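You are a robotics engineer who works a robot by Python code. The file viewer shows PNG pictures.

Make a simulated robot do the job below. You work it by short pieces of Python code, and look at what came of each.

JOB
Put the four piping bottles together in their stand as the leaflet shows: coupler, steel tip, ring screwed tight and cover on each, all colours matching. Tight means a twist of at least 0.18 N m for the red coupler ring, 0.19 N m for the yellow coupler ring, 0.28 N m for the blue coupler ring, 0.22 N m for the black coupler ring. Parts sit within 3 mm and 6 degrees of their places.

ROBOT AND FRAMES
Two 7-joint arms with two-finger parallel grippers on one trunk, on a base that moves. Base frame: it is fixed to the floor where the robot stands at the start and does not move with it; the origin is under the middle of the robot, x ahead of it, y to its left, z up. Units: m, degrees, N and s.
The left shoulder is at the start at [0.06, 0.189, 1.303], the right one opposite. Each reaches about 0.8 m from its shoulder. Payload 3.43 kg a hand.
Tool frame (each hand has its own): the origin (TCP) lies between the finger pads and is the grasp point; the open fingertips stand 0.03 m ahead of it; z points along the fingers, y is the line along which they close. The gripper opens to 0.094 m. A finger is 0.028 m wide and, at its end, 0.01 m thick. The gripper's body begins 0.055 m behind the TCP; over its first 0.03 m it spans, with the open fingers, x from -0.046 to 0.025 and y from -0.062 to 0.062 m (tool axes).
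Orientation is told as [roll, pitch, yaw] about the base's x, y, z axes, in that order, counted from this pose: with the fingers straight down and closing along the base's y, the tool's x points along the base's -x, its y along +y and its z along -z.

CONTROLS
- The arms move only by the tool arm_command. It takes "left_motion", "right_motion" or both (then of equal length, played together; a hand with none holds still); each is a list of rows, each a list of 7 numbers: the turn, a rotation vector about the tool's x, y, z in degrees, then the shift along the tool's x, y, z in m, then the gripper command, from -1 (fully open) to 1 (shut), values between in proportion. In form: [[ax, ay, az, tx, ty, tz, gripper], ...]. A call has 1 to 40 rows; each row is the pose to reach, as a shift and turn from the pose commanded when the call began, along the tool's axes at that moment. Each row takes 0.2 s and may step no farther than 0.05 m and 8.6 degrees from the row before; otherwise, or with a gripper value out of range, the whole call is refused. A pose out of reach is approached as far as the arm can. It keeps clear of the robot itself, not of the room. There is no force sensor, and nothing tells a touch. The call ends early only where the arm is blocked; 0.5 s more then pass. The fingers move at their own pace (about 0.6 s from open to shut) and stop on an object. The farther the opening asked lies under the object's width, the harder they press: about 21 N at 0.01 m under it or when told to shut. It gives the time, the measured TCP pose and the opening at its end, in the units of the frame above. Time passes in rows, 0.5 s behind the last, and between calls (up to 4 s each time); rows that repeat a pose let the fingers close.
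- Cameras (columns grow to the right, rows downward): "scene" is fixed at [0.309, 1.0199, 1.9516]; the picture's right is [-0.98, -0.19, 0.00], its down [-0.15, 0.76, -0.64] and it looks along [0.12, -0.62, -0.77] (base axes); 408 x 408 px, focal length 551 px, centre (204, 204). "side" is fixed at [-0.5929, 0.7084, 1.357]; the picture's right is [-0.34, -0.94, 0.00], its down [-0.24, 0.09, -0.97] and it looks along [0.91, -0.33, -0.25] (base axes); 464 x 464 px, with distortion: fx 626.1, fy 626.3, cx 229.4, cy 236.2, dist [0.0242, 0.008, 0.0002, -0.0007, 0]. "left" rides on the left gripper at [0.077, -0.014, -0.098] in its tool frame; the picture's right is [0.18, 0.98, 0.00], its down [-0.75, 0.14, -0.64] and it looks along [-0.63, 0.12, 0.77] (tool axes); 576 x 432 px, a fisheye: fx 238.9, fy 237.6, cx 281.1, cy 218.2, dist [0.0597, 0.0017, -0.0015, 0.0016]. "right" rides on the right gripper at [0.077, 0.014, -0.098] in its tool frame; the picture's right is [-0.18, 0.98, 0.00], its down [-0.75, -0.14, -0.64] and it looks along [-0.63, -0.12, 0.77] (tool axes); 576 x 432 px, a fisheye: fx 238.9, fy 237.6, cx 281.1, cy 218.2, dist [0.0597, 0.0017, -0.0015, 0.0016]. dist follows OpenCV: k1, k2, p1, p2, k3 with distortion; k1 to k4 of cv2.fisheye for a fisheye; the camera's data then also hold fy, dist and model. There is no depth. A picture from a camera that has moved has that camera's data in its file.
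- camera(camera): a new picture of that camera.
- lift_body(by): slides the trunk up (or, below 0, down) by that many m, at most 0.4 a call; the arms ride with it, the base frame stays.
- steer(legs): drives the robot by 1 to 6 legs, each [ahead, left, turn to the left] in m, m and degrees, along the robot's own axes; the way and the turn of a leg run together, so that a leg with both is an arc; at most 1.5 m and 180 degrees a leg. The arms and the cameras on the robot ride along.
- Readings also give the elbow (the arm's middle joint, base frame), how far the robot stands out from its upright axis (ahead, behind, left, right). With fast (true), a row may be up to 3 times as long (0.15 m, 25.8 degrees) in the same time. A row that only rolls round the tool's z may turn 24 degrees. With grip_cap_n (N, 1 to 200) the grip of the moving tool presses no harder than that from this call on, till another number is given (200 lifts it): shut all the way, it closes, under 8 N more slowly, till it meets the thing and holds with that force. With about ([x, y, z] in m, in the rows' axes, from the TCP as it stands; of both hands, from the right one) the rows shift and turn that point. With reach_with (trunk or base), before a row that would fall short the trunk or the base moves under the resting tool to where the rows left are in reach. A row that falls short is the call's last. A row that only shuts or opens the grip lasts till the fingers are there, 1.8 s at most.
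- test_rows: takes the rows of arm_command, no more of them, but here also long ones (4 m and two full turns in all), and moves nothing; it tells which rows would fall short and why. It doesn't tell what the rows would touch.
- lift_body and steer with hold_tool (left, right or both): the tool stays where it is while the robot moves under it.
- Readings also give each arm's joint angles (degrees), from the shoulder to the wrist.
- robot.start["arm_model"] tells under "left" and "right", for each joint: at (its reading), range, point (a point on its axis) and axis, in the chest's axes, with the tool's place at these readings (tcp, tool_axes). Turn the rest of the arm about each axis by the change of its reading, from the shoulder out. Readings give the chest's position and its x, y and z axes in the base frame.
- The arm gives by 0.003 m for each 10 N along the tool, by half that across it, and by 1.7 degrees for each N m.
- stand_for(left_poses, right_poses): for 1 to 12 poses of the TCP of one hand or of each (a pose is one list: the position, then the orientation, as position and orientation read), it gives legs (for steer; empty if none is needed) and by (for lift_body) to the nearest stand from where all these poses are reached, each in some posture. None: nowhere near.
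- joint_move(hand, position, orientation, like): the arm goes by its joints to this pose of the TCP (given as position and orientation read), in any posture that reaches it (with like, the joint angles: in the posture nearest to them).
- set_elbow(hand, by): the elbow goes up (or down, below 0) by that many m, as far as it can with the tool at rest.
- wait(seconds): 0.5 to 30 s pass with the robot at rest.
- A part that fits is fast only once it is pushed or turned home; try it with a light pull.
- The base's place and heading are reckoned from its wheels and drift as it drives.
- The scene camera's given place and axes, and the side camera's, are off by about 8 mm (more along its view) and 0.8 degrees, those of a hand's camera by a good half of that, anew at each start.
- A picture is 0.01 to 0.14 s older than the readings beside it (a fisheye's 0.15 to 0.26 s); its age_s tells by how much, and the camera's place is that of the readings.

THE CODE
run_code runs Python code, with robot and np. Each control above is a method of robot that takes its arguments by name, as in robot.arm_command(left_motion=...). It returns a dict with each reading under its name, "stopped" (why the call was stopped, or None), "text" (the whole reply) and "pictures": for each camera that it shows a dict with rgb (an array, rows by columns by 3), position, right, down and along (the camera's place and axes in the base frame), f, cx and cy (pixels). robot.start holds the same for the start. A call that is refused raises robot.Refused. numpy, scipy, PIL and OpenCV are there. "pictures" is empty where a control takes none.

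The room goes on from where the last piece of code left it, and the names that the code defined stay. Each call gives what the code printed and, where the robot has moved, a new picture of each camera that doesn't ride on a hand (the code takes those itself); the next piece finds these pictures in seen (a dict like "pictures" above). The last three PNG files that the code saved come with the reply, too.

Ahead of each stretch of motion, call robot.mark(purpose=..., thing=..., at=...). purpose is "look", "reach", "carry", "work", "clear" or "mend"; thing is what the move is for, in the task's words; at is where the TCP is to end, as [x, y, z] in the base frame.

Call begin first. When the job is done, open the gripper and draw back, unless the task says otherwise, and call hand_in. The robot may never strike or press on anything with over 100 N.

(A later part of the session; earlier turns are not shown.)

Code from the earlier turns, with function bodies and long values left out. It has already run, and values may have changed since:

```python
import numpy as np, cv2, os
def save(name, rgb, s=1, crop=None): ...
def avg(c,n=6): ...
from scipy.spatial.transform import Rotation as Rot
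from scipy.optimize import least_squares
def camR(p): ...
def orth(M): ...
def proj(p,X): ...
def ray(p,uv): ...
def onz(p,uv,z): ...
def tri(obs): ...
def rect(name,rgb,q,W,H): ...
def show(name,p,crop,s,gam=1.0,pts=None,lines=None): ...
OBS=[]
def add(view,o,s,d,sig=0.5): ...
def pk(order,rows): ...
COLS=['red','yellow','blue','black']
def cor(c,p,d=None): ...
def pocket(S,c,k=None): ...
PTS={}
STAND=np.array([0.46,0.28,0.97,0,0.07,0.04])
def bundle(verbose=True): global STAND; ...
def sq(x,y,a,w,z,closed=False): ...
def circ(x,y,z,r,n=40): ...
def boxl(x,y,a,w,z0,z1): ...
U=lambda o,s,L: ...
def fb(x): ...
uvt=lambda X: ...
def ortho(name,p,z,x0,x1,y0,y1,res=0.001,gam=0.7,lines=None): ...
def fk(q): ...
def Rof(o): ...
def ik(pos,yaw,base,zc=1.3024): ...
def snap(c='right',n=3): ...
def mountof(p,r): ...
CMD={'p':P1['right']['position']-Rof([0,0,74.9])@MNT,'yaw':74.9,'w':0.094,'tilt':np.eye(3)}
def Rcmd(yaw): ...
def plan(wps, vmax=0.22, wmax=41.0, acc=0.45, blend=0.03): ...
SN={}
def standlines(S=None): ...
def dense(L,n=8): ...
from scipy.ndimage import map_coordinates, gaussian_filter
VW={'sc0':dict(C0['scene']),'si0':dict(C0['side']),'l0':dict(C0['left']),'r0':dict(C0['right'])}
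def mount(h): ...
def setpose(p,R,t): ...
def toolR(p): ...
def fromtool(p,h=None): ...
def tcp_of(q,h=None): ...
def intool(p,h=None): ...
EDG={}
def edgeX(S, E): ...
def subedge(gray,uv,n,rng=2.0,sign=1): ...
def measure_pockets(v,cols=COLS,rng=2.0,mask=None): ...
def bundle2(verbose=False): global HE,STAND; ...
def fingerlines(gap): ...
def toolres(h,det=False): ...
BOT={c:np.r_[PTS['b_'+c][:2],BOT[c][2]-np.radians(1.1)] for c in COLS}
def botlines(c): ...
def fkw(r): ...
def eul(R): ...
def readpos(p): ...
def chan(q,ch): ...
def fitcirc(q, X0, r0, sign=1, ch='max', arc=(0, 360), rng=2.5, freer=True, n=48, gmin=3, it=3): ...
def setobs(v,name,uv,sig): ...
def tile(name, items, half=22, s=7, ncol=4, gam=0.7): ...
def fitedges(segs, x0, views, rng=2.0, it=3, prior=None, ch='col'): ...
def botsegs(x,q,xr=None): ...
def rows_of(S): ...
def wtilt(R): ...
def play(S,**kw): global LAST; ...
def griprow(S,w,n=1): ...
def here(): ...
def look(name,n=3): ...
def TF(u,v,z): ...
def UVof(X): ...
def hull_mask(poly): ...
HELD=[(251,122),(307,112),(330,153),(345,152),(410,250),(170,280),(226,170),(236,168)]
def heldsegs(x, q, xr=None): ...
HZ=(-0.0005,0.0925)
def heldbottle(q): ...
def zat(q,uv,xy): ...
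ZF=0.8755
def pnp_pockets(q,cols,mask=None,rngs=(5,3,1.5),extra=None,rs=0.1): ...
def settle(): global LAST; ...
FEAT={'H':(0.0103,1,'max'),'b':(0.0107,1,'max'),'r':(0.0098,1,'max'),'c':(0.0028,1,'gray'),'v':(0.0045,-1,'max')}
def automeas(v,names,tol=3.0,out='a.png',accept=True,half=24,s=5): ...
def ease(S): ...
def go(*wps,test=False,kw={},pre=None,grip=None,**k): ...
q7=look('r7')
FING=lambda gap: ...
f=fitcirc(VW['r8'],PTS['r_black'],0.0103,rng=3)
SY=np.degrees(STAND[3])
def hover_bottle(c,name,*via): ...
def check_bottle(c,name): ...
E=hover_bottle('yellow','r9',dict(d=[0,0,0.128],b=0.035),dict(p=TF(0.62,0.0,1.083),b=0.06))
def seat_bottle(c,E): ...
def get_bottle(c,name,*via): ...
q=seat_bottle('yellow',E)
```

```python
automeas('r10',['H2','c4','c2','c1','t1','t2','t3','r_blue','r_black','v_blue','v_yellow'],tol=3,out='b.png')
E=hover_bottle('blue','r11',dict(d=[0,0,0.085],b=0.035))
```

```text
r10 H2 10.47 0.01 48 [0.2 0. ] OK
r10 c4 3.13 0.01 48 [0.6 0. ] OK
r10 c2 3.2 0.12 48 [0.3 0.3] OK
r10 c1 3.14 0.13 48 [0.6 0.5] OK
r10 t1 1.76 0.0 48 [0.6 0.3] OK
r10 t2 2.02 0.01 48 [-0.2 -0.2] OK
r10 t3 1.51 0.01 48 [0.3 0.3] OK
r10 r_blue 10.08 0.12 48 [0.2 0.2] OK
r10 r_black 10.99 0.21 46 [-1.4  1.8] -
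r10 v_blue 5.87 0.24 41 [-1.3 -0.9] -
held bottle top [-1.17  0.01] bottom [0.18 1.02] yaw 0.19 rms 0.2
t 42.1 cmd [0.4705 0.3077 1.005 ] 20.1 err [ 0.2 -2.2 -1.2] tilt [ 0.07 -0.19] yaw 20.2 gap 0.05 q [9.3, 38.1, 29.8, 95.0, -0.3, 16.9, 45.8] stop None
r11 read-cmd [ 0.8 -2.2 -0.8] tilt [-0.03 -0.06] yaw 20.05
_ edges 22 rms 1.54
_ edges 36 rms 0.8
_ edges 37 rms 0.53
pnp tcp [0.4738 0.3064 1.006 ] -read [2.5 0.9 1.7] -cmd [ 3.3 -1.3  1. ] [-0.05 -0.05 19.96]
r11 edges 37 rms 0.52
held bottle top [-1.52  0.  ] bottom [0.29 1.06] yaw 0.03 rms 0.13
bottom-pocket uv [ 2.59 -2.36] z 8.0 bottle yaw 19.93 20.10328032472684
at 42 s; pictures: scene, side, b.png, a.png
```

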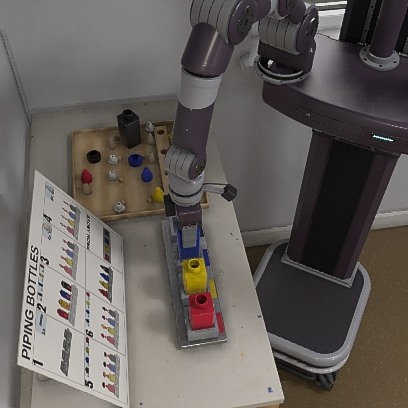

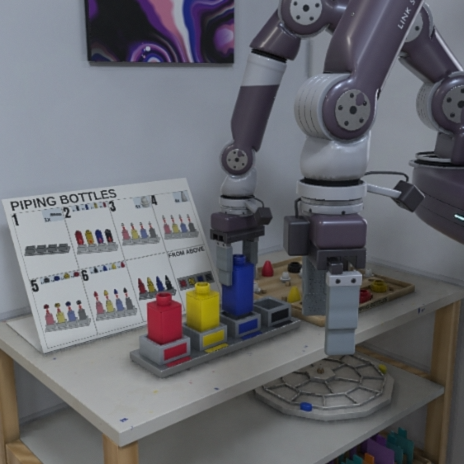

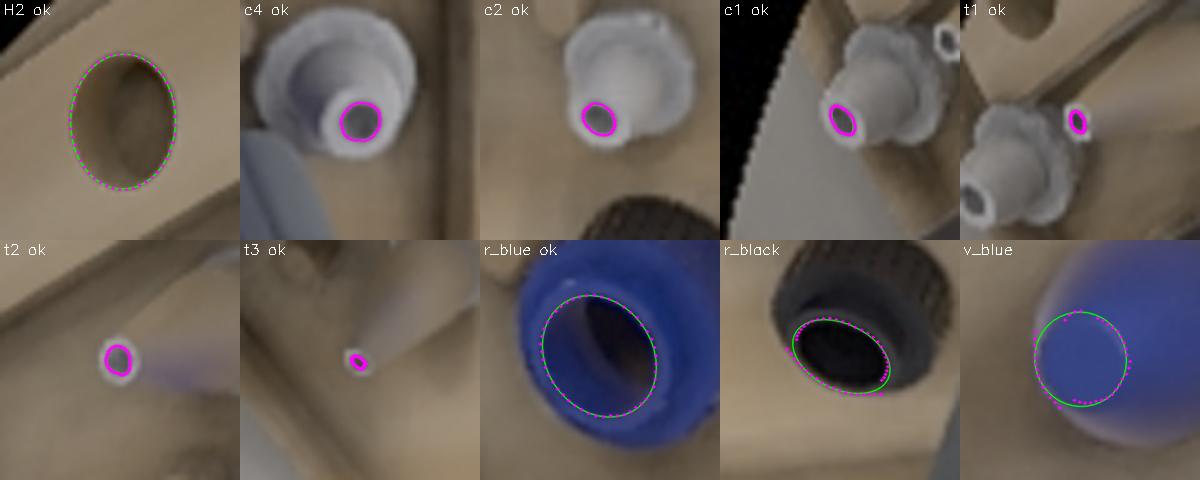

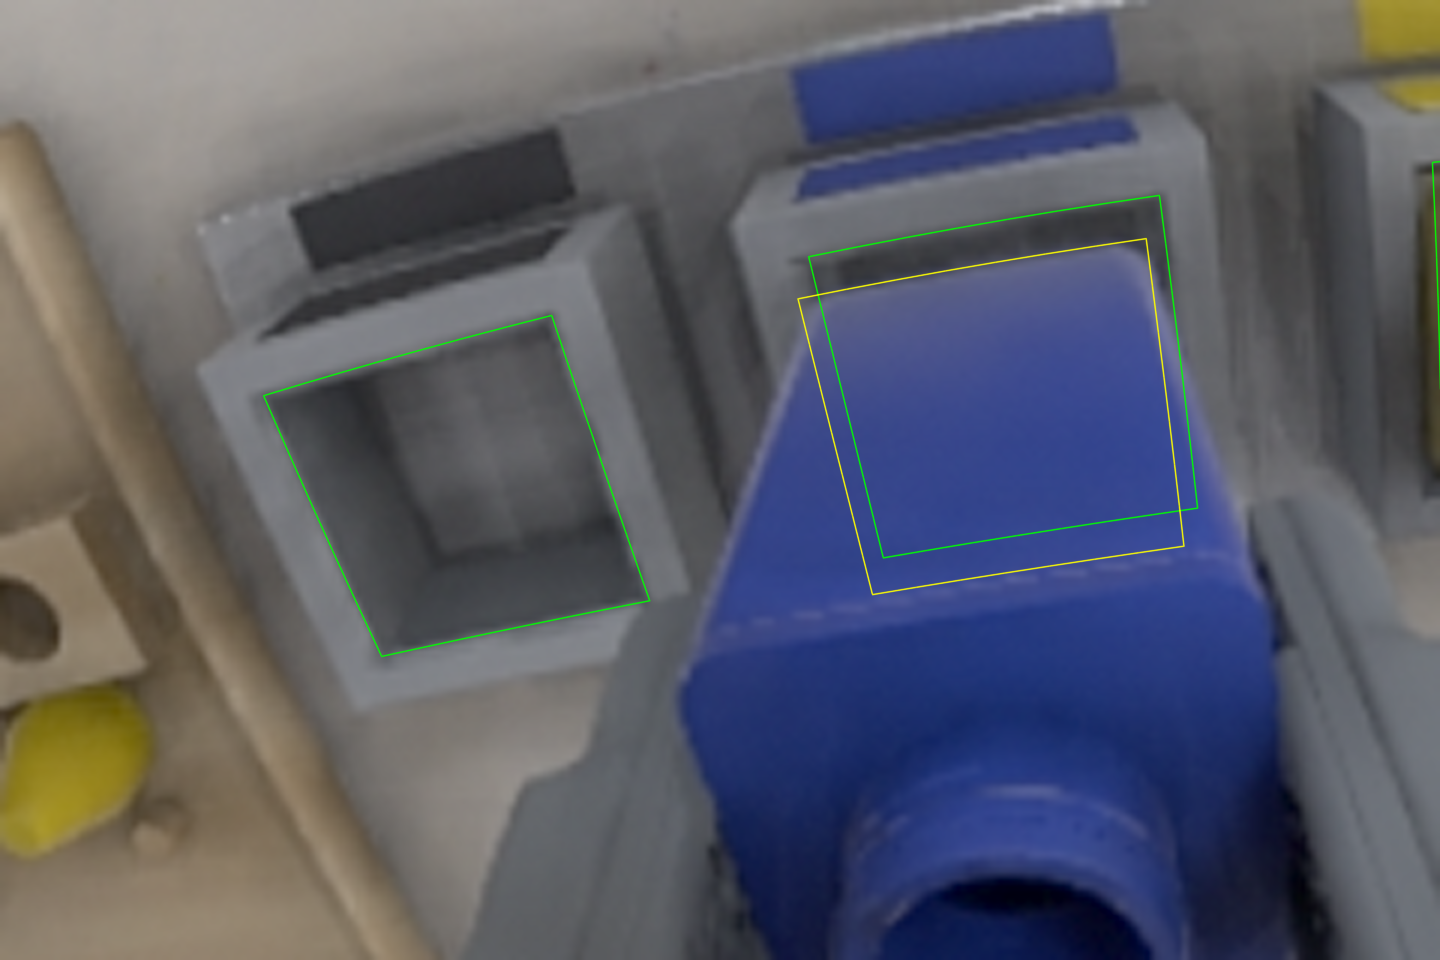

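```python
def colour_edges(q,Sg,R_=2.0,gmin=25,w=None):
    uv=proj(q,Sg[:,0]); t=proj(q,Sg[:,1])-uv; nn=np.c_[-t[:,1],t[:,0]]; nn/=np.linalg.norm(nn,axis=1)[:,None]
    ts=np.arange(-R_-0.5,R_+0.51,0.0625); tt=np.c_[-nn[:,1],nn[:,0]]; G=0
    if 'spl' not in q:
        from scipy.ndimage import spline_filter
        q['spl']=[spline_filter(q['rgb'][...,c].astype(float),3,mode='nearest') for c in range(3)]
    for c in range(3):
        pr=0
        for o in(-1,0,1):
            u=uv[:,None]+ts[None,:,None]*nn[:,None]+o*tt[:,None]-0.5; pr=pr+map_coordinates(q['spl'][c],[u[...,1],u[...,0]],order=3,mode='nearest',prefilter=False)/3
        G=G+(pr[:,16:]-pr[:,:-16])**2
    k=G.argmax(1); ok=(k>0)&(k<G.shape[1]-1)&(G.max(1)>gmin)
    return uv+ts[8:-8][k][:,None]*nn,nn,ok
def SL(c,u,v,z,S=None):
    S=STAND if S is None else S; a=S[3]; p=pocket(S,c); return np.array([p[0]+u*np.cos(a)-v*np.sin(a),p[1]+u*np.sin(a)+v*np.cos(a),S[2]+z])
def labelsegs(L,S=None):
    u0,u1,hv,zp,uf,z0,z1,hf=L; out=[]
    for c in COLS:
        for s in np.linspace(-0.8,0.8,6):
            for u in (u0,u1): out.append([SL(c,u,s*hv,zp,S),SL(c,u,s*hv+0.001,zp,S)])
            for z in (z0,z1): out.append([SL(c,uf,s*hf,z,S),SL(c,uf,s*hf+0.001,z,S)])
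        for s in (0.3,0.5,0.7):
            for sg in(1,-1):
                out.append([SL(c,u0+(u1-u0)*s,sg*hv,zp,S),SL(c,u0+(u1-u0)*s+0.001,sg*hv,zp,S)])
                out.append([SL(c,uf,sg*hf,z0+(z1-z0)*s,S),SL(c,uf,sg*hf,z0+(z1-z0)*s+0.001,S)])
    return np.array(out)
def visible(q,X,placed,mask=None):
    a=STAND[3]; R=np.array([[np.cos(a),np.sin(a),0],[-np.sin(a),np.cos(a),0],[0,0,1]]); ok=np.ones(len(X),bool)
    for c in COLS:
        o=pocket(STAND,c); P_=(X-o)@R.T; C_=(q['position']-o)@R.T; D=C_-P_
        bx=[([-0.031,-0.031,-0.03],[0.031,0.031,-0.0002])]+([([-0.024,-0.024,0],[0.024,0.024,0.066]),([-0.016,-0.016,0],[0.016,0.016,0.083])] if c in placed else [])
        for lo,hi in bx:
            t0=(np.array(lo)-P_)/D; t1=(np.array(hi)-P_)/D; tn=np.minimum(t0,t1).max(1); tf=np.maximum(t0,t1).min(1); ok&=~((tn<tf)&(tf>0.002))
    uv=proj(q,X); ok&=(uv[:,1]>4)&(uv[:,1]<245)&(np.hypot(uv[:,0]-281,uv[:,1]-218)<272)
    if mask is not None: ok&=mask(uv)
    return ok
o=pocket(STAND,'yellow'); q=VW['r5']
for uv in [(411,359),(588,304),(600,349),(424,401)]: print(((UVof(onz(q,np.array([60,20])+np.array(uv)/4,ZF)[0])-UVof(o))*1e3).round(1))
def onu(q,uv,u):
    d=ray(q,uv)[0]; ex=TF(1,0,0); t=(u+np.dot(o-q['position'],ex))/np.dot(d,ex); X=q['position']+t*d; return (np.r_[UVof(X)-UVof(o),X[2]-o[2]]*1e3).round(1)
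for uv in [(580,372),(728,308),(728,379),(581,433)]: print(onu(VW['si0'],np.array([120,285])+np.array(uv)/7,-0.032))
```

```text
[-46.1 -23.9]
[-45.9  24.1]
[-34.7  23.4]
[-34.9 -25. ]
[-32.   24.7  -7.4]
[-32.  -24.8  -3.7]
[-32.  -24.7 -23.6]
[-32.   24.6 -24.2]
at 42 s; pictures: none, as the robot has not moved
```

```python
LAB=np.array([-0.046,-0.0348,0.024,-0.0298,-0.032,-0.024,-0.006,0.024])
PLACED={'r1':[],'r2':[],'r5':[],'r6':['red'],'r7':['red'],'r9':['red'],'l0':[],'r0':[],'si0':[],'sc0':[]}
HM={'r5':HELD,'r6':HELD,'r9':HELD}
for it in range(3):
    M=[]
    for v in ['r1','r2','r5','r6','r7','r9','r0','l0','si0']:
        q=VW[v]; Sg=labelsegs(LAB); m,nn,ok=colour_edges(q,Sg,2.0 if it==0 else 1.2,200)
        ok&=visible(q,Sg[:,0]+TF(-0.0005,0,0),PLACED[v],hull_mask(HM[v]) if v in HM else None) if v!='si0' else True
        if v=='r2': ok&=Sg[:,0,2]<ZF+0.002
        M.append((q,m,nn,ok))
    def f(L):
        Sg=labelsegs(L)[:,0]; return np.concatenate([((proj(q,Sg)-m)*nn).sum(1)[ok] for q,m,nn,ok in M])
    r=least_squares(f,LAB,loss='cauchy',f_scale=0.3,x_scale=1e-3); LAB=r.x; print((LAB*1e3).round(2),np.sqrt(np.median(r.fun**2)).round(2),len(r.fun))
def rimsegs():
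    out=[]
    for c in COLS:
        for d in [(1,0),(-1,0),(0,1),(0,-1)]:
            for s in np.linspace(-0.8,0.8,7):
                u,v=(d[0]+s*d[1])*STAND[5]/2,(d[1]+s*d[0])*STAND[5]/2; out.append([SL(c,u,v,0),SL(c,u+0.001*d[1],v+0.001*d[0],0)])
    return np.array(out)
def locate(q,placed,mask=None,circles=(),rngs=(3,2,1.2),rs=0.1,ps=0.002,out=None):
    q0=q; Sg=labelsegs(LAB); vis=visible(q,Sg[:,0]+TF(-0.0005,0,0),placed,mask)
    steep=np.dot(pocket(STAND,'red')-q['position'],TF(1,0,0))<0.05
    if steep: vis&=Sg[:,0,2]<ZF+0.002
    Rs=rimsegs(); vr=visible(q,Rs[:,0],placed,mask)&np.repeat([c not in placed for c in COLS],28)
    sig=np.r_[np.full(vis.sum(),0.4),np.full(vr.sum(),0.8)]; Sg=np.vstack([Sg[vis],Rs[vr]])
    for rg in rngs:
        if len(Sg): m,nn,ok=colour_edges(q,Sg,rg,100); q0['spl']=q['spl']
        CC=[]
        for n in circles:
            r0,sg,ch=FEAT[n[0]]; uv0=proj(q,PTS[n])[0]
            if not(10<uv0[0]<566 and 8<uv0[1]<255 and np.hypot(uv0[0]-281,uv0[1]-218)<270) or (mask is not None and not mask([uv0])[0]): continue
            f=fitcirc(q,PTS[n],r0,sign=sg,ch=ch,rng=rg,freer=False,it=2); f=f and fitcirc(q,f['X'],r0,sign=sg,ch=ch,rng=1.5,it=1)
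            if f and f['rms']<0.22 and f['n']>36 and abs(f['r']-r0)<0.0007: CC.append((n,f['uv']))
        qq=q
        def f(d):
            c=cor(None,qq,d); t,Rt=tcp_of(c)
            return np.concatenate([(((proj(c,Sg[:,0])-m)*nn).sum(1)/sig)[ok] if len(Sg) else []]+[(proj(c,PTS[n])[0]-uv)/0.2 for n,uv in CC]+[Rot.from_matrix(Rt@q0['Rt'].T).as_rotvec()/np.radians(rs),(t-q0['cmd'][0])/ps])
        r=least_squares(f,np.zeros(6),loss='cauchy',f_scale=1.5,x_scale='jac'); q=cor(None,qq,r.x)
    t,Rt=tcp_of(q); q['CC']=CC
    print('locate tcp',t.round(4),'-read',((t-q['cmd'][0])*1e3).round(1),'-cmd',((t-q['cmd0'][0])*1e3).round(1),eul(Rt),'n',ok.sum() if len(Sg) else 0,[(n,(proj(q,PTS[n])[0]-uv).round(1).tolist()) for n,uv in CC],'med',np.median(np.abs(r.fun)).round(2))
    return q
def check_bottle(c,name,new=True):
    q=look(name) if new else fromtool(SN[name]); i=COLS.index(c)
    q=locate(q,COLS[:i],hull_mask(HELD),circles=['H1','H2','H3','H4']); VW.pop(name,None); EDG.pop(name,None); LOC[name]=q
    x,m=heldbottle(q); t,Rt=tcp_of(q); B=t+Rt@np.r_[x[2:4],HZ[1]]; e=UVof(B)-UVof(pocket(STAND,c))
    print('bottom-pocket uv',(e*1e3).round(2),'z',((B[2]-STAND[2])*1e3).round(1),'bottle yaw',(eul(Rt)[2]-np.degrees(x[4])).round(2),SY)
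    pkt=[dense((sq(*pocket(STAND,cc)[:2],STAND[3],STAND[5],STAND[2],True)-t)@Rt) for cc in COLS]
    show('a.png',intool(q),(150,50,420,230),5,0.7,lines=pkt+[(dense(sq(x[2],x[3],x[4],0.046,HZ[1],True)),(255,255,0))])
    return e,B[2]-STAND[2],t
LOC={}
E=check_bottle('blue','r11',new=False)
q=look('r11b'); print(np.abs(SN['r11b']['rgb'].astype(float)/SN['r11b']['rgb'].mean()-SN['r11']['rgb']/SN['r11']['rgb'].mean()).mean())
E=check_bottle('blue','r11b',new=False)
```

```text
[-47.03 -34.38  24.05 -30.01 -31.64 -24.65  -4.44  24.12] 0.27 1147
[-47.06 -34.39  24.05 -30.02 -31.64 -24.64  -4.41  24.22] 0.25 1120
[-47.06 -34.39  24.05 -30.02 -31.64 -24.65  -4.43  24.25] 0.24 1118
locate tcp [0.4719 0.3072 1.008 ] -read [0.6 1.7 3.7] -cmd [ 1.4 -0.5  2.9] [-0.13 -0.2  20.07] n 161 [('H1', [-0.1, -0.2]), ('H2', [-0.1, -0.1]), ('H3', [-0.0, -0.1]), ('H4', [-0.1, -0.1])] med 0.51
held bottle top [-1.52  0.  ] bottom [0.29 1.06] yaw 0.03 rms 0.13
bottom-pocket uv [ 1.31 -1.14] z 9.9 bottle yaw 20.04 20.10328032472684
r11b read-cmd [ 0.8 -2.2 -0.8] tilt [-0.03 -0.06] yaw 20.05
0.007683875397102532
locate tcp [0.4719 0.3072 1.008 ] -read [0.6 1.7 3.7] -cmd [ 1.4 -0.5  2.9] [-0.13 -0.19 20.07] n 160 [('H1', [-0.1, -0.1]), ('H2', [-0.0, -0.1]), ('H3', [-0.0, -0.1]), ('H4', [-0.1, -0.1])] med 0.5
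held bottle top [-1.5  0. ] bottom [0.29 1.04] yaw 0.03 rms 0.14
bottom-pocket uv [ 1.31 -1.15] z 9.9 bottle yaw 20.04 20.10328032472684
at 42 s; pictures: a.png
```

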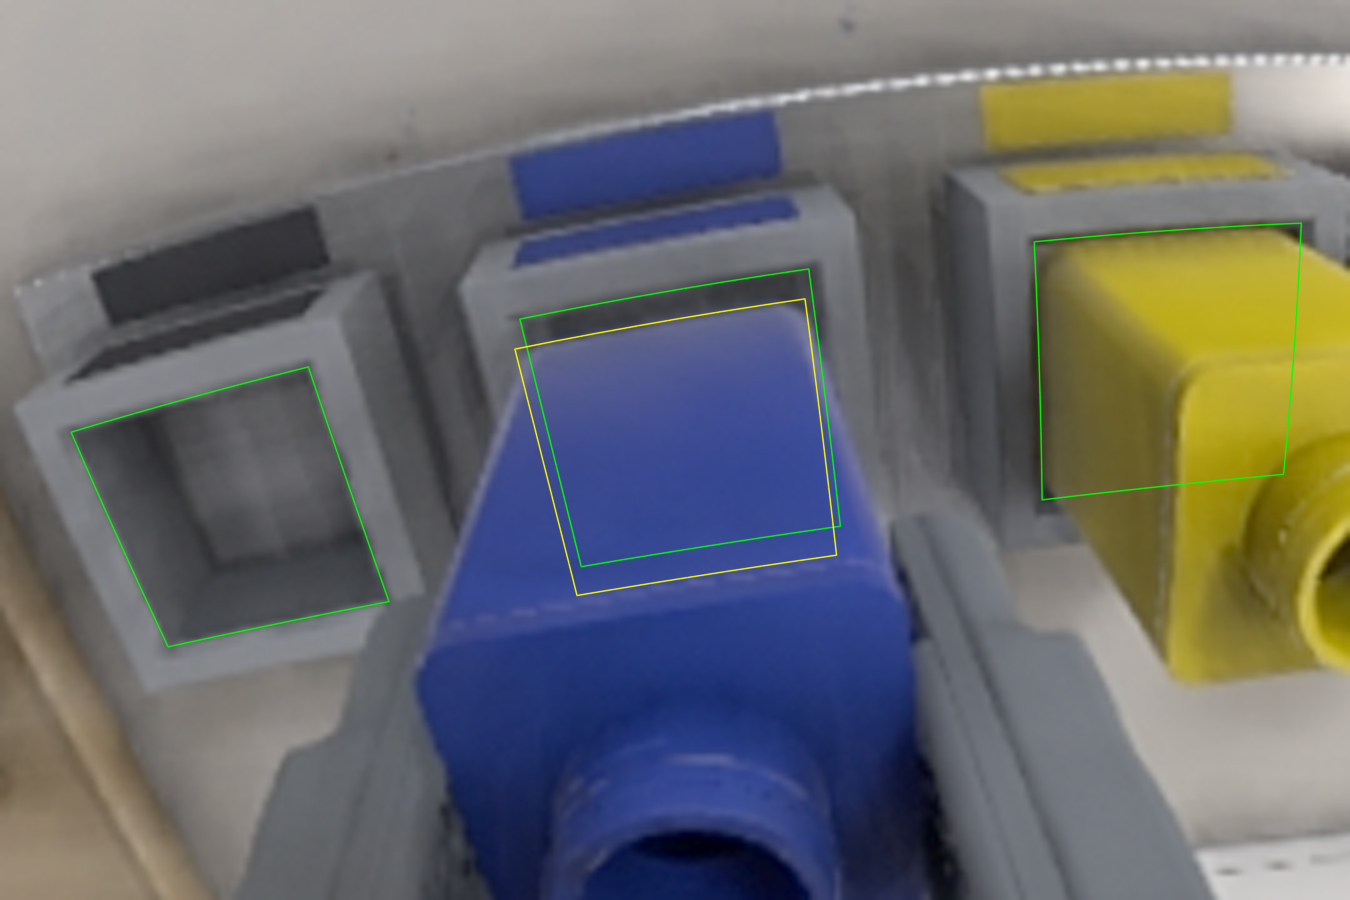

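```python
e,h,t=E; t=t.copy(); t[2]=1.0052; E=(e,t[2]-HZ[1]-STAND[2],t)
q=seat_bottle('blue',E); save('a.png',q['rgb'],2)
BOT['black'][:2]=0.5*(BOT['black'][:2]+PTS['b_black'][:2]); BOT['black'][2]=np.radians(-40)
get_bottle('black','r12')
```

```text
t 43.5 cmd [0.4703 0.3078 0.9665] 20.1 err [-0.3 -0.2  0.7] tilt [-0.03 -0.22] yaw 20.0 gap 0.05 q [8.9, 44.0, 31.1, 91.1, -0.8, 13.5, 46.8] stop None
s_blue read-cmd [-0.1  0.   1.1] tilt [-0.02 -0.26] yaw 20.0
slip px 0.04 bottom above floor -0.0004
t 46.1 cmd [0.4703 0.3078 1.0345] 20.1 err [-0.3 -0.9 -0.5] tilt [-0.03 -0.22] yaw 20.0 gap 0.064 q [8.8, 33.5, 28.9, 97.4, -0.6, 20.0, 46.6] stop None
u_blue read-cmd [-0.6 -0.6 -0.8] tilt [-0.02 -0.12] yaw 19.97
t 50.9 cmd [ 0.7085 -0.0594  0.957 ] -40.0 err [-1.3 -0.9  0.1] tilt [0.12 0.29] yaw -40.0 gap 0.0499 q [78.9, 47.8, 30.1, 85.6, 0.4, 16.7, 35.6] stop None
r12 read-cmd [-0.5 -0.7  0.3] tilt [0.08 0.18] yaw -39.98
at 51 s; pictures: scene, side, a.png, b.png
```

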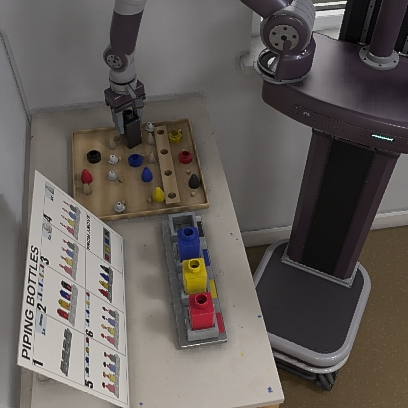

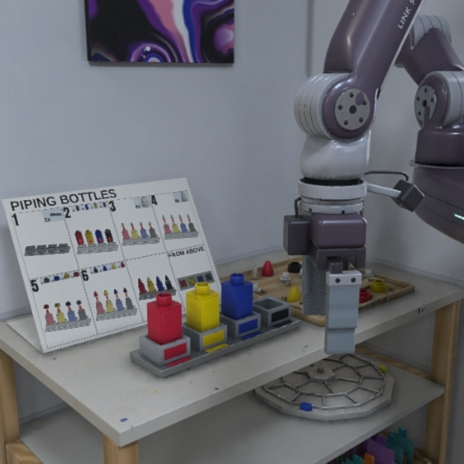

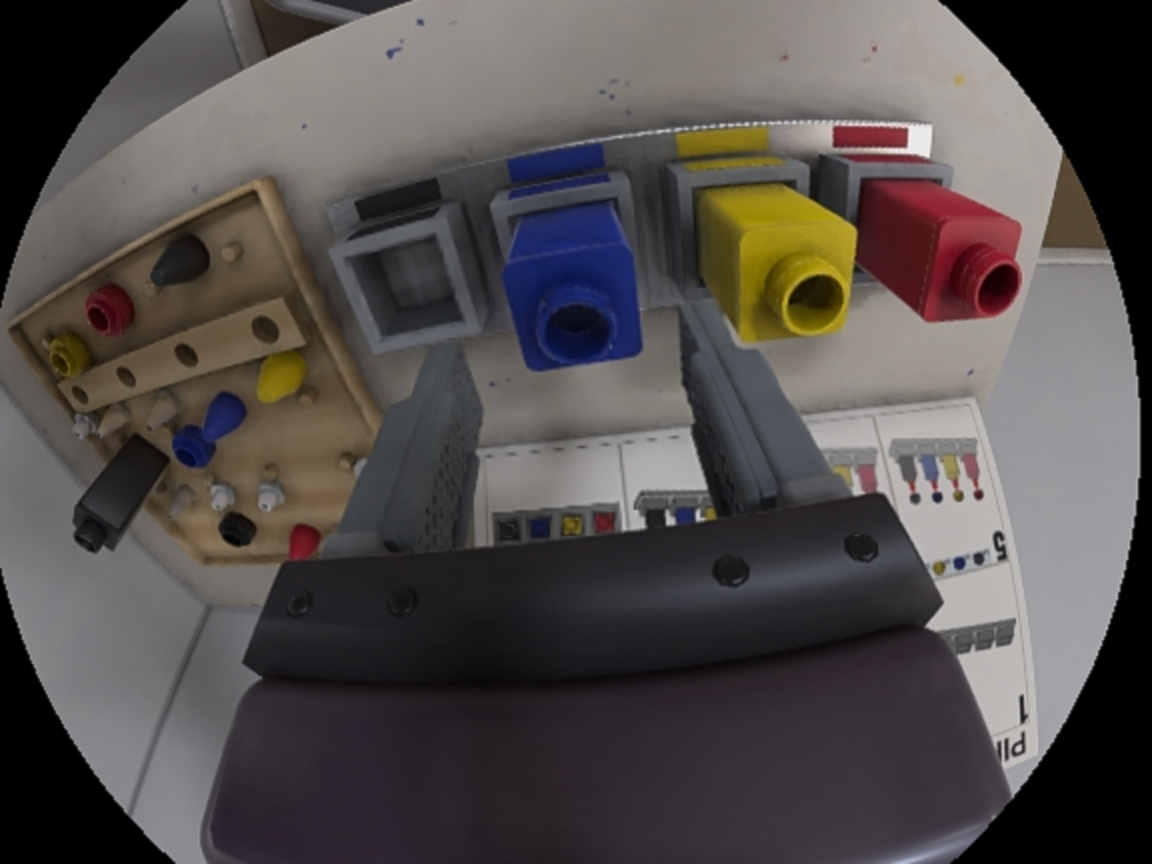

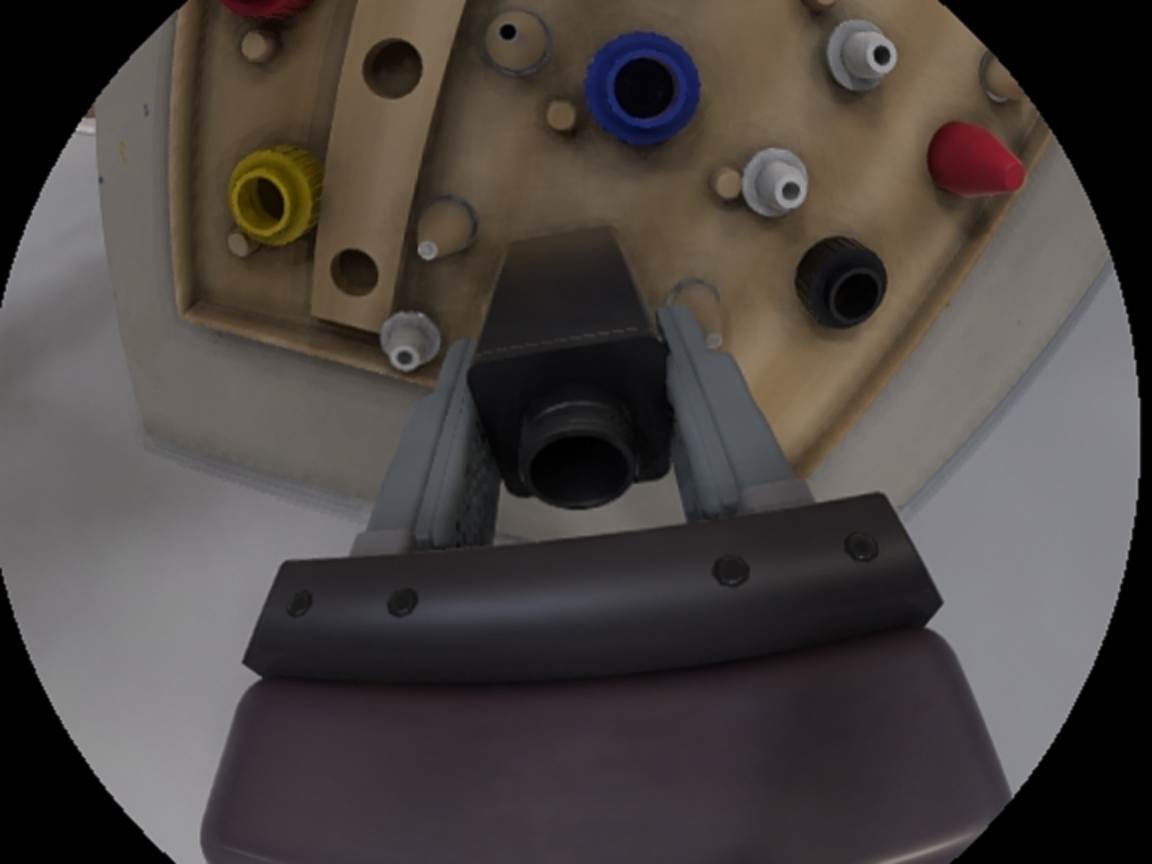

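```python
def ease(S,settled=True):
    A=np.vstack([here(),here(),S,S[-1:],S[-1:]]); B=0.62*A[2:]+0.35*A[1:-1]+0.03*A[:-2]
    if not settled: B=B[:-1].copy(); B[-1]=S[-1]
    return B
def go(*wps,test=False,kw={},pre=None,grip=None,settled=None,**k):
    keep=dict(CMD)
    if pre is not None: CMD['p']=pre[-1][:3].copy(); CMD['yaw']=pre[-1][3]; CMD['w']=pre[-1][4]
    S=ease(plan(list(wps),**k),grip is None if settled is None else settled); CMD.update(keep)
    if pre is not None: S=np.vstack([pre,S])
    if grip is not None: S=griprow(S,grip)
    if test: print(len(S),robot.test_rows(right_motion=rows_of(S[:40]))['text']); return S
    return play(S,**kw)
automeas('r12',['H1','H2','c3','c2','c1','t2','r_blue','r_yellow','r_black','v_red'],tol=3,out='b.png',half=30,s=4)
E=hover_bottle('black','r13',dict(d=[0,0,0.085],b=0.035))
```

```text
r12 H1 10.44 0.1 48 [-1.7  1.9] OK
r12 H2 10.55 0.01 48 [-2.3  2.4] OK
r12 c3 3.29 0.01 48 [-1.4  1.7] OK
r12 c2 3.3 0.12 48 [-1.7  1.3] OK
r12 c1 3.16 0.13 48 [-1.1  1.6] OK
r12 t2 2.18 0.01 48 [-3.5  3.5] OK
r12 r_blue 9.53 0.21 46 [-3.8  2.3] -
r12 r_yellow 10.19 0.01 48 [-1.5  2.6] OK
r12 r_black 10.3 0.02 45 [-1.3  2.5] OK
r12 v_red 5.44 0.2 38 [-1.6  1.2] -
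held bottle top [-3.07 -0.92] bottom [-0.82  1.53] yaw -0.12 rms 0.13
t 55.1 cmd [0.499  0.2271 1.005 ] 20.1 err [-0.4 -2.8 -0.9] tilt [0.19 0.07] yaw 20.0 gap 0.0499 q [20.1, 30.8, 36.4, 104.6, 1.0, 8.0, 33.8] stop None
r13 read-cmd [-0.5 -1.8 -0.6] tilt [ 0.12 -0.04] yaw 20.08
locate tcp [0.4982 0.2276 1.0059] -read [-0.3  2.3  1.4] -cmd [-0.7  0.5  0.8] [ 0.11 -0.12 20.05] n 120 [('H1', [-0.1, -0.2]), ('H2', [-0.1, -0.2]), ('H3', [0.0, -0.1]), ('H4', [-0.3, -0.1])] med 0.43
held bottle top [-2.95 -0.49] bottom [-0.66  1.49] yaw -0.09 rms 0.12
bottom-pocket uv [-0.48  0.88] z 7.8 bottle yaw 20.14 20.10328032472684
at 55 s; pictures: scene, side, b.png, a.png
```

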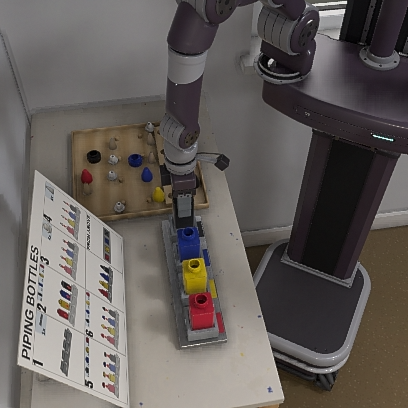

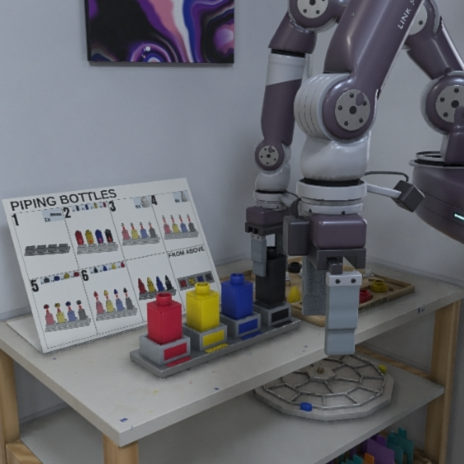

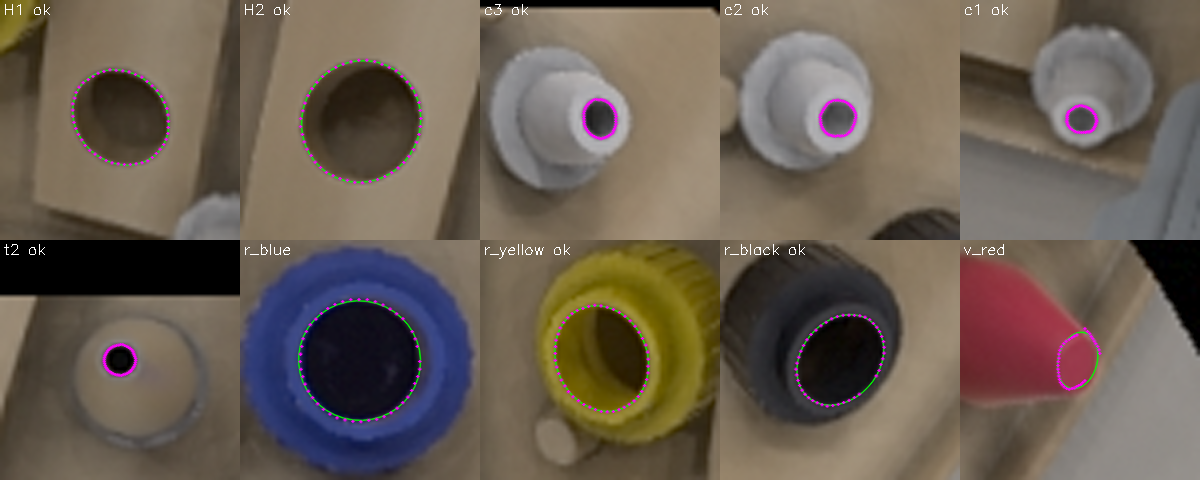

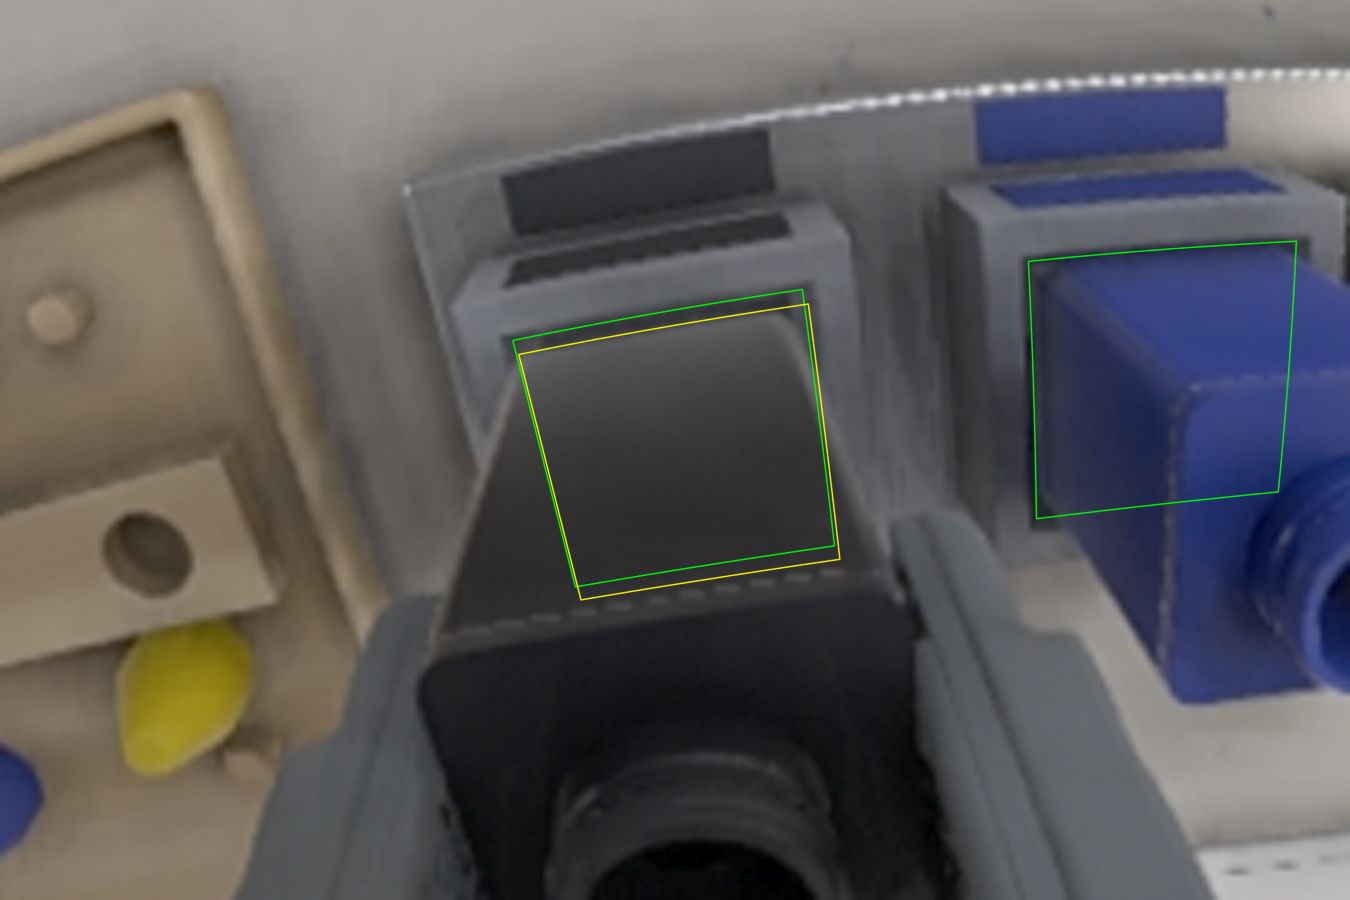

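```python
e,h,t=E; E=(np.array([-0.0004,0.0004]),h,t)
q=seat_bottle('black',E); save('a.png',q['rgb'],2)
bundle2(True)
```

```text
t 56.8 cmd [0.4987 0.2273 0.9665] 20.1 err [-0.4 -1.2 -0.2] tilt [ 0.57 -0.11] yaw 20.3 gap 0.0499 q [20.1, 37.0, 38.7, 99.9, 4.5, 3.8, 30.1] stop None
s_black read-cmd [ 0.  -0.5  0.5] tilt [ 0.57 -0.1 ] yaw 20.26
slip px 0.13 bottom above floor -0.001
t 58.6 cmd [0.4987 0.2273 1.0345] 20.1 err [-0.9 -1.7 -0.5] tilt [ 0.07 -0.19] yaw 20.2 gap 0.0638 q [19.8, 25.9, 34.9, 107.5, -0.4, 11.5, 35.3] stop None
u_black read-cmd [-0.6 -0.3 -0.6] tilt [ 0.04 -0.1 ] yaw 20.23
HE [-0.59  0.09 -0.14] [-3.4 -0.8  4.4] sd [0.08 0.07 0.06] [0.2 0.5 1. ] mount [ 75.5  10.2 -94.1]
stand [0.4551 0.3481 0.9058 0.3511 0.085  0.0477] yaw 20.12 sd [0.0007 0.0005 0.0012 0.0014 0.0002 0.0001]
  r1 tcp-cmd [-0.7 -1.   0.5] [-0.05  0.04  0.06]
  r2 tcp-cmd [-0.3  0.8 -1.1] [ 0.   -0.08  0.13]
  r3 tcp-cmd [-0.2  0.7  1.1] [ 0.04  0.01 -0.05]
  r5 tcp-cmd [-0.3  0.7 -0.2] [ 0.    0.03 -0.03]
  r4 tcp-cmd [ 0.5  0.1 -0.1] [ 0.01 -0.05  0.07]
  r6 tcp-cmd [-0.  -0.5  0.3] [ 0.01 -0.03 -0.03]
  r8 tcp-cmd [-0.5  0.2 -0.2] [-0.01  0.   -0.  ]
  r7 tcp-cmd [ 0.9 -0.3 -0.3] [-0.02 -0.03 -0.02]
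  r9 tcp-cmd [0.  1.3 0.1] [ 0.02  0.   -0.1 ]
  r10 tcp-cmd [ 0.1 -0.6 -0. ] [-0.02  0.02 -0.04]
  r12 tcp-cmd [ 0.2  1.4 -0.4] [ 0.01 -0.    0.01]
H1 [ 0.6331 -0.1047  0.8754]
H2 [ 0.6059 -0.0299  0.875 ]
H3 [0.5787 0.0452 0.8747]
H4 [0.5515 0.1202 0.8744]
b_black [ 0.7091 -0.0602  0.9751]
b_blue [0.6833 0.1311 0.9752]
b_red [0.7386 0.1924 0.9757]
b_yellow [ 0.8171 -0.0351  0.9743]
c1 [ 0.6691 -0.1165  0.8902]
c2 [0.7346 0.0262 0.8893]
c3 [0.7207 0.0826 0.8893]
c4 [0.6728 0.1833 0.8889]
r_black [0.7898 0.0224 0.8868]
r_blue [0.6758 0.0153 0.8873]
r_red [ 0.5448 -0.0216  0.8869]
r_yellow [ 0.5898 -0.0943  0.887 ]
spA [0.385  0.2019 0.8573]
spB [0.3684 0.2151 0.8574]
spC [0.2908 0.4145 0.8576]
spD [0.325  0.4475 0.8578]
spE [0.4253 0.1526 0.8587]
spP [0.3492 0.3988 0.8582]
spY [0.3167 0.5093 0.8573]
spotR [ 0.7125 -0.2329  0.86  ]
t1 [ 0.6536 -0.0681  0.8994]
t2 [0.6342 0.0014 0.8991]
t3 [ 0.753  -0.0311  0.8992]
t4 [0.7705 0.1413 0.899 ]
v_black [0.5039 0.0648 0.901 ]
v_blue [0.6316 0.0649 0.9008]
v_red [0.785  0.1016 0.9017]
v_yellow [0.5852 0.1271 0.9018]
rms 0.23 []
at 59 s; pictures: scene, side, a.png
```

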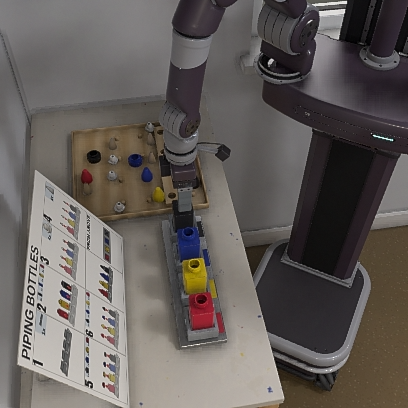

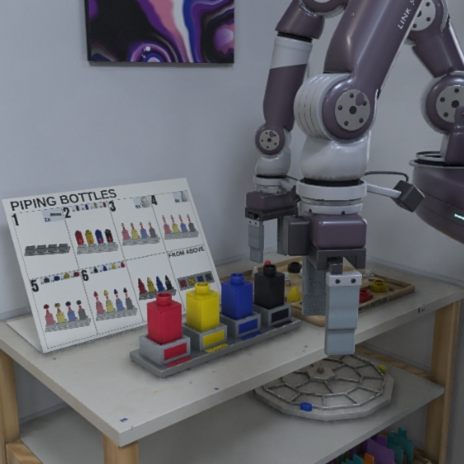

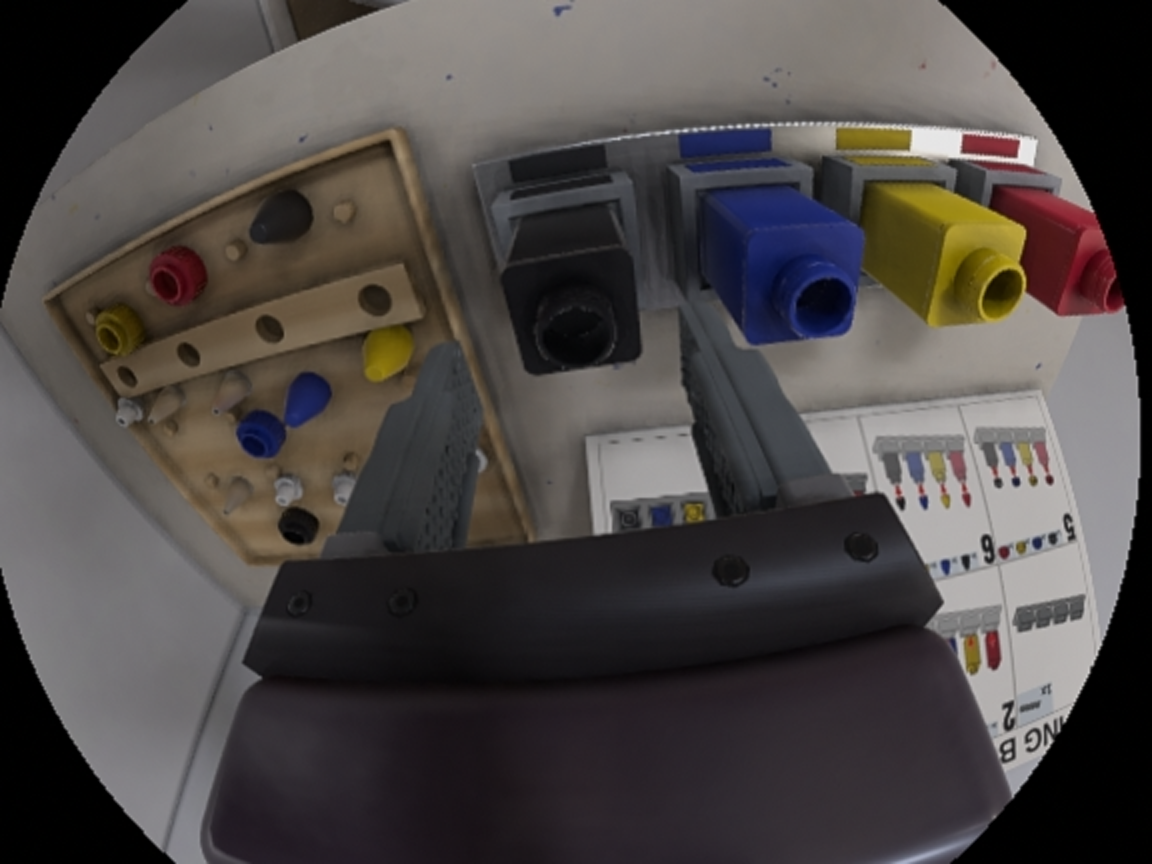

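```python
FEAT['n']=(0.0107,1,'max')
for n,pl in [('r7',1),('u_yellow',2),('u_blue',3),('u_black',4)]:
    LOC[n]=locate(fromtool(SN[n]),COLS[:pl],circles=['H1','H2','H3','H4'],ps=0.003)
items=[]; NO={c:[] for c in COLS}
for n,pl in [('r7',1),('r9',1),('u_yellow',2),('r11',2),('u_blue',3),('r13',3),('u_black',4)]:
    if n not in LOC: LOC[n]=locate(fromtool(SN[n]),COLS[:pl],hull_mask(HELD),circles=['H1','H2','H3','H4'],ps=0.003)
    q=LOC[n]
    for c in COLS[:pl]:
        X=np.r_[pocket(STAND,c)[:2],0.9855]; uv=proj(q,X)[0]
        if uv[0]>535: continue
        f=fitcirc(q,X,0.0107,rng=3,freer=False); f=fitcirc(q,f['X'],0.0107,rng=1.5)
        print(n,c,((UVof(f['X'])-UVof(X))*1e3).round(2),round(f['r']*1e3,2),round(f['rms'],2),f['n']); NO[c].append((q,f['uv'])); items.append((q,f['X'],[circ(*f['X'],f['r'])],n+c,f['m']))
tile('a.png',items,half=30,s=5,ncol=5)
for c in COLS[:3]:
    X,e=tri(NO[c]); print(c,((UVof(X)-UVof(pocket(STAND,c)))*1e3).round(2),X[2].round(4),e)
tile('b.png',[(VW[v],PTS[n]-[0,0,0.012],[],v+n) for v,n in [('r4','c4'),('r10','c4'),('r10','c2'),('r10','c1'),('r8','c3'),('r4','c1'),('r10','t2'),('r8','t4'),('r10','t1'),('r4','t2'),('r4','r_red'),('r4','v_yellow')]],half=28,s=7,ncol=4)
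```

```text
locate tcp [0.4108 0.4666 1.0334] -read [ 0.3 -0.2  0.4] -cmd [-0.5 -0.2  0.1] [ 0.39  0.08 19.73] n 223 [('H2', [-0.1, -0.1]), ('H3', [-0.0, 0.0]), ('H4', [0.0, -0.1])] med 0.29
locate tcp [0.4404 0.388  1.0352] -read [-0.4  0.2 -1.7] -cmd [ 0.2 -0.1  0.7] [-0.09 -0.3  20.14] n 191 [('H1', [-0.1, -0.1]), ('H2', [-0.1, -0.2]), ('H3', [0.0, -0.1]), ('H4', [-0.1, -0.2])] med 0.37
locate tcp [0.4689 0.3076 1.0345] -read [-0.7  0.4  0.7] -cmd [-1.3 -0.2 -0.1] [-0.11 -0.27 20.03] n 160 [('H1', [-0.1, -0.1]), ('H2', [-0.0, -0.1]), ('H3', [-0.1, -0.1]), ('H4', [-0.1, -0.1])] med 0.46
locate tcp [0.4983 0.2268 1.0323] -read [ 0.1 -0.2 -1.7] -cmd [-0.5 -0.6 -2.2] [-0.03 -0.19 20.28] n 133 [('H1', [-0.1, -0.3]), ('H2', [-0.1, -0.2]), ('H3', [-0.1, -0.2]), ('H4', [-0.2, -0.1])] med 0.46
r7 red [-0.15 -0.6 ] 10.74 0.12 48
locate tcp [0.4386 0.3875 1.0059] -read [-0.7  1.5  0.5] -cmd [-1.5 -0.1  0.9] [-0.12 -0.17 20.13] n 199 [('H1', [-0.1, -0.2]), ('H2', [-0.1, -0.2]), ('H3', [-0.1, -0.1]), ('H4', [-0.0, -0.1])] med 0.36
r9 red [-0.15 -0.51] 10.73 0.12 47
u_yellow red [-0.23 -0.44] 10.76 0.11 48
u_yellow yellow [ 0.04 -0.39] 10.85 0.1 48
r11 red [ 0.38 -0.15] 10.9 0.11 46
r11 yellow [ 0.31 -0.07] 10.84 0.11 48
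u_blue red [ 0.28 -0.23] 10.9 0.13 46
u_blue yellow [ 0.32 -0.2 ] 10.85 0.02 48
u_blue blue [0.   0.85] 10.79 0.13 48
r13 yellow [ 0.44 -0.14] 10.85 0.01 48
r13 blue [-0.1   1.09] 10.77 0.12 44
u_black yellow [ 0.37 -0.15] 10.84 0.1 48
u_black blue [-0.15  1.04] 10.72 0.1 48
u_black black [ 1.3  -0.12] 11.46 0.24 41
red [-0.08 -0.56] 0.9857 [[0.1, 0.2], [0.0, 0.3], [-0.1, 0.3], [0.0, -0.4], [-0.0, -0.3]]
yellow [ 0.2  -0.32] 0.9857 [[0.1, 0.3], [-0.2, 0.0], [-0.0, -0.0], [0.1, -0.2], [0.0, -0.1]]
blue [-0.27  0.88] 0.9858 [[-0.0, -0.1], [-0.0, 0.1], [0.0, 0.1]]
at 59 s; pictures: a.png, b.png
```

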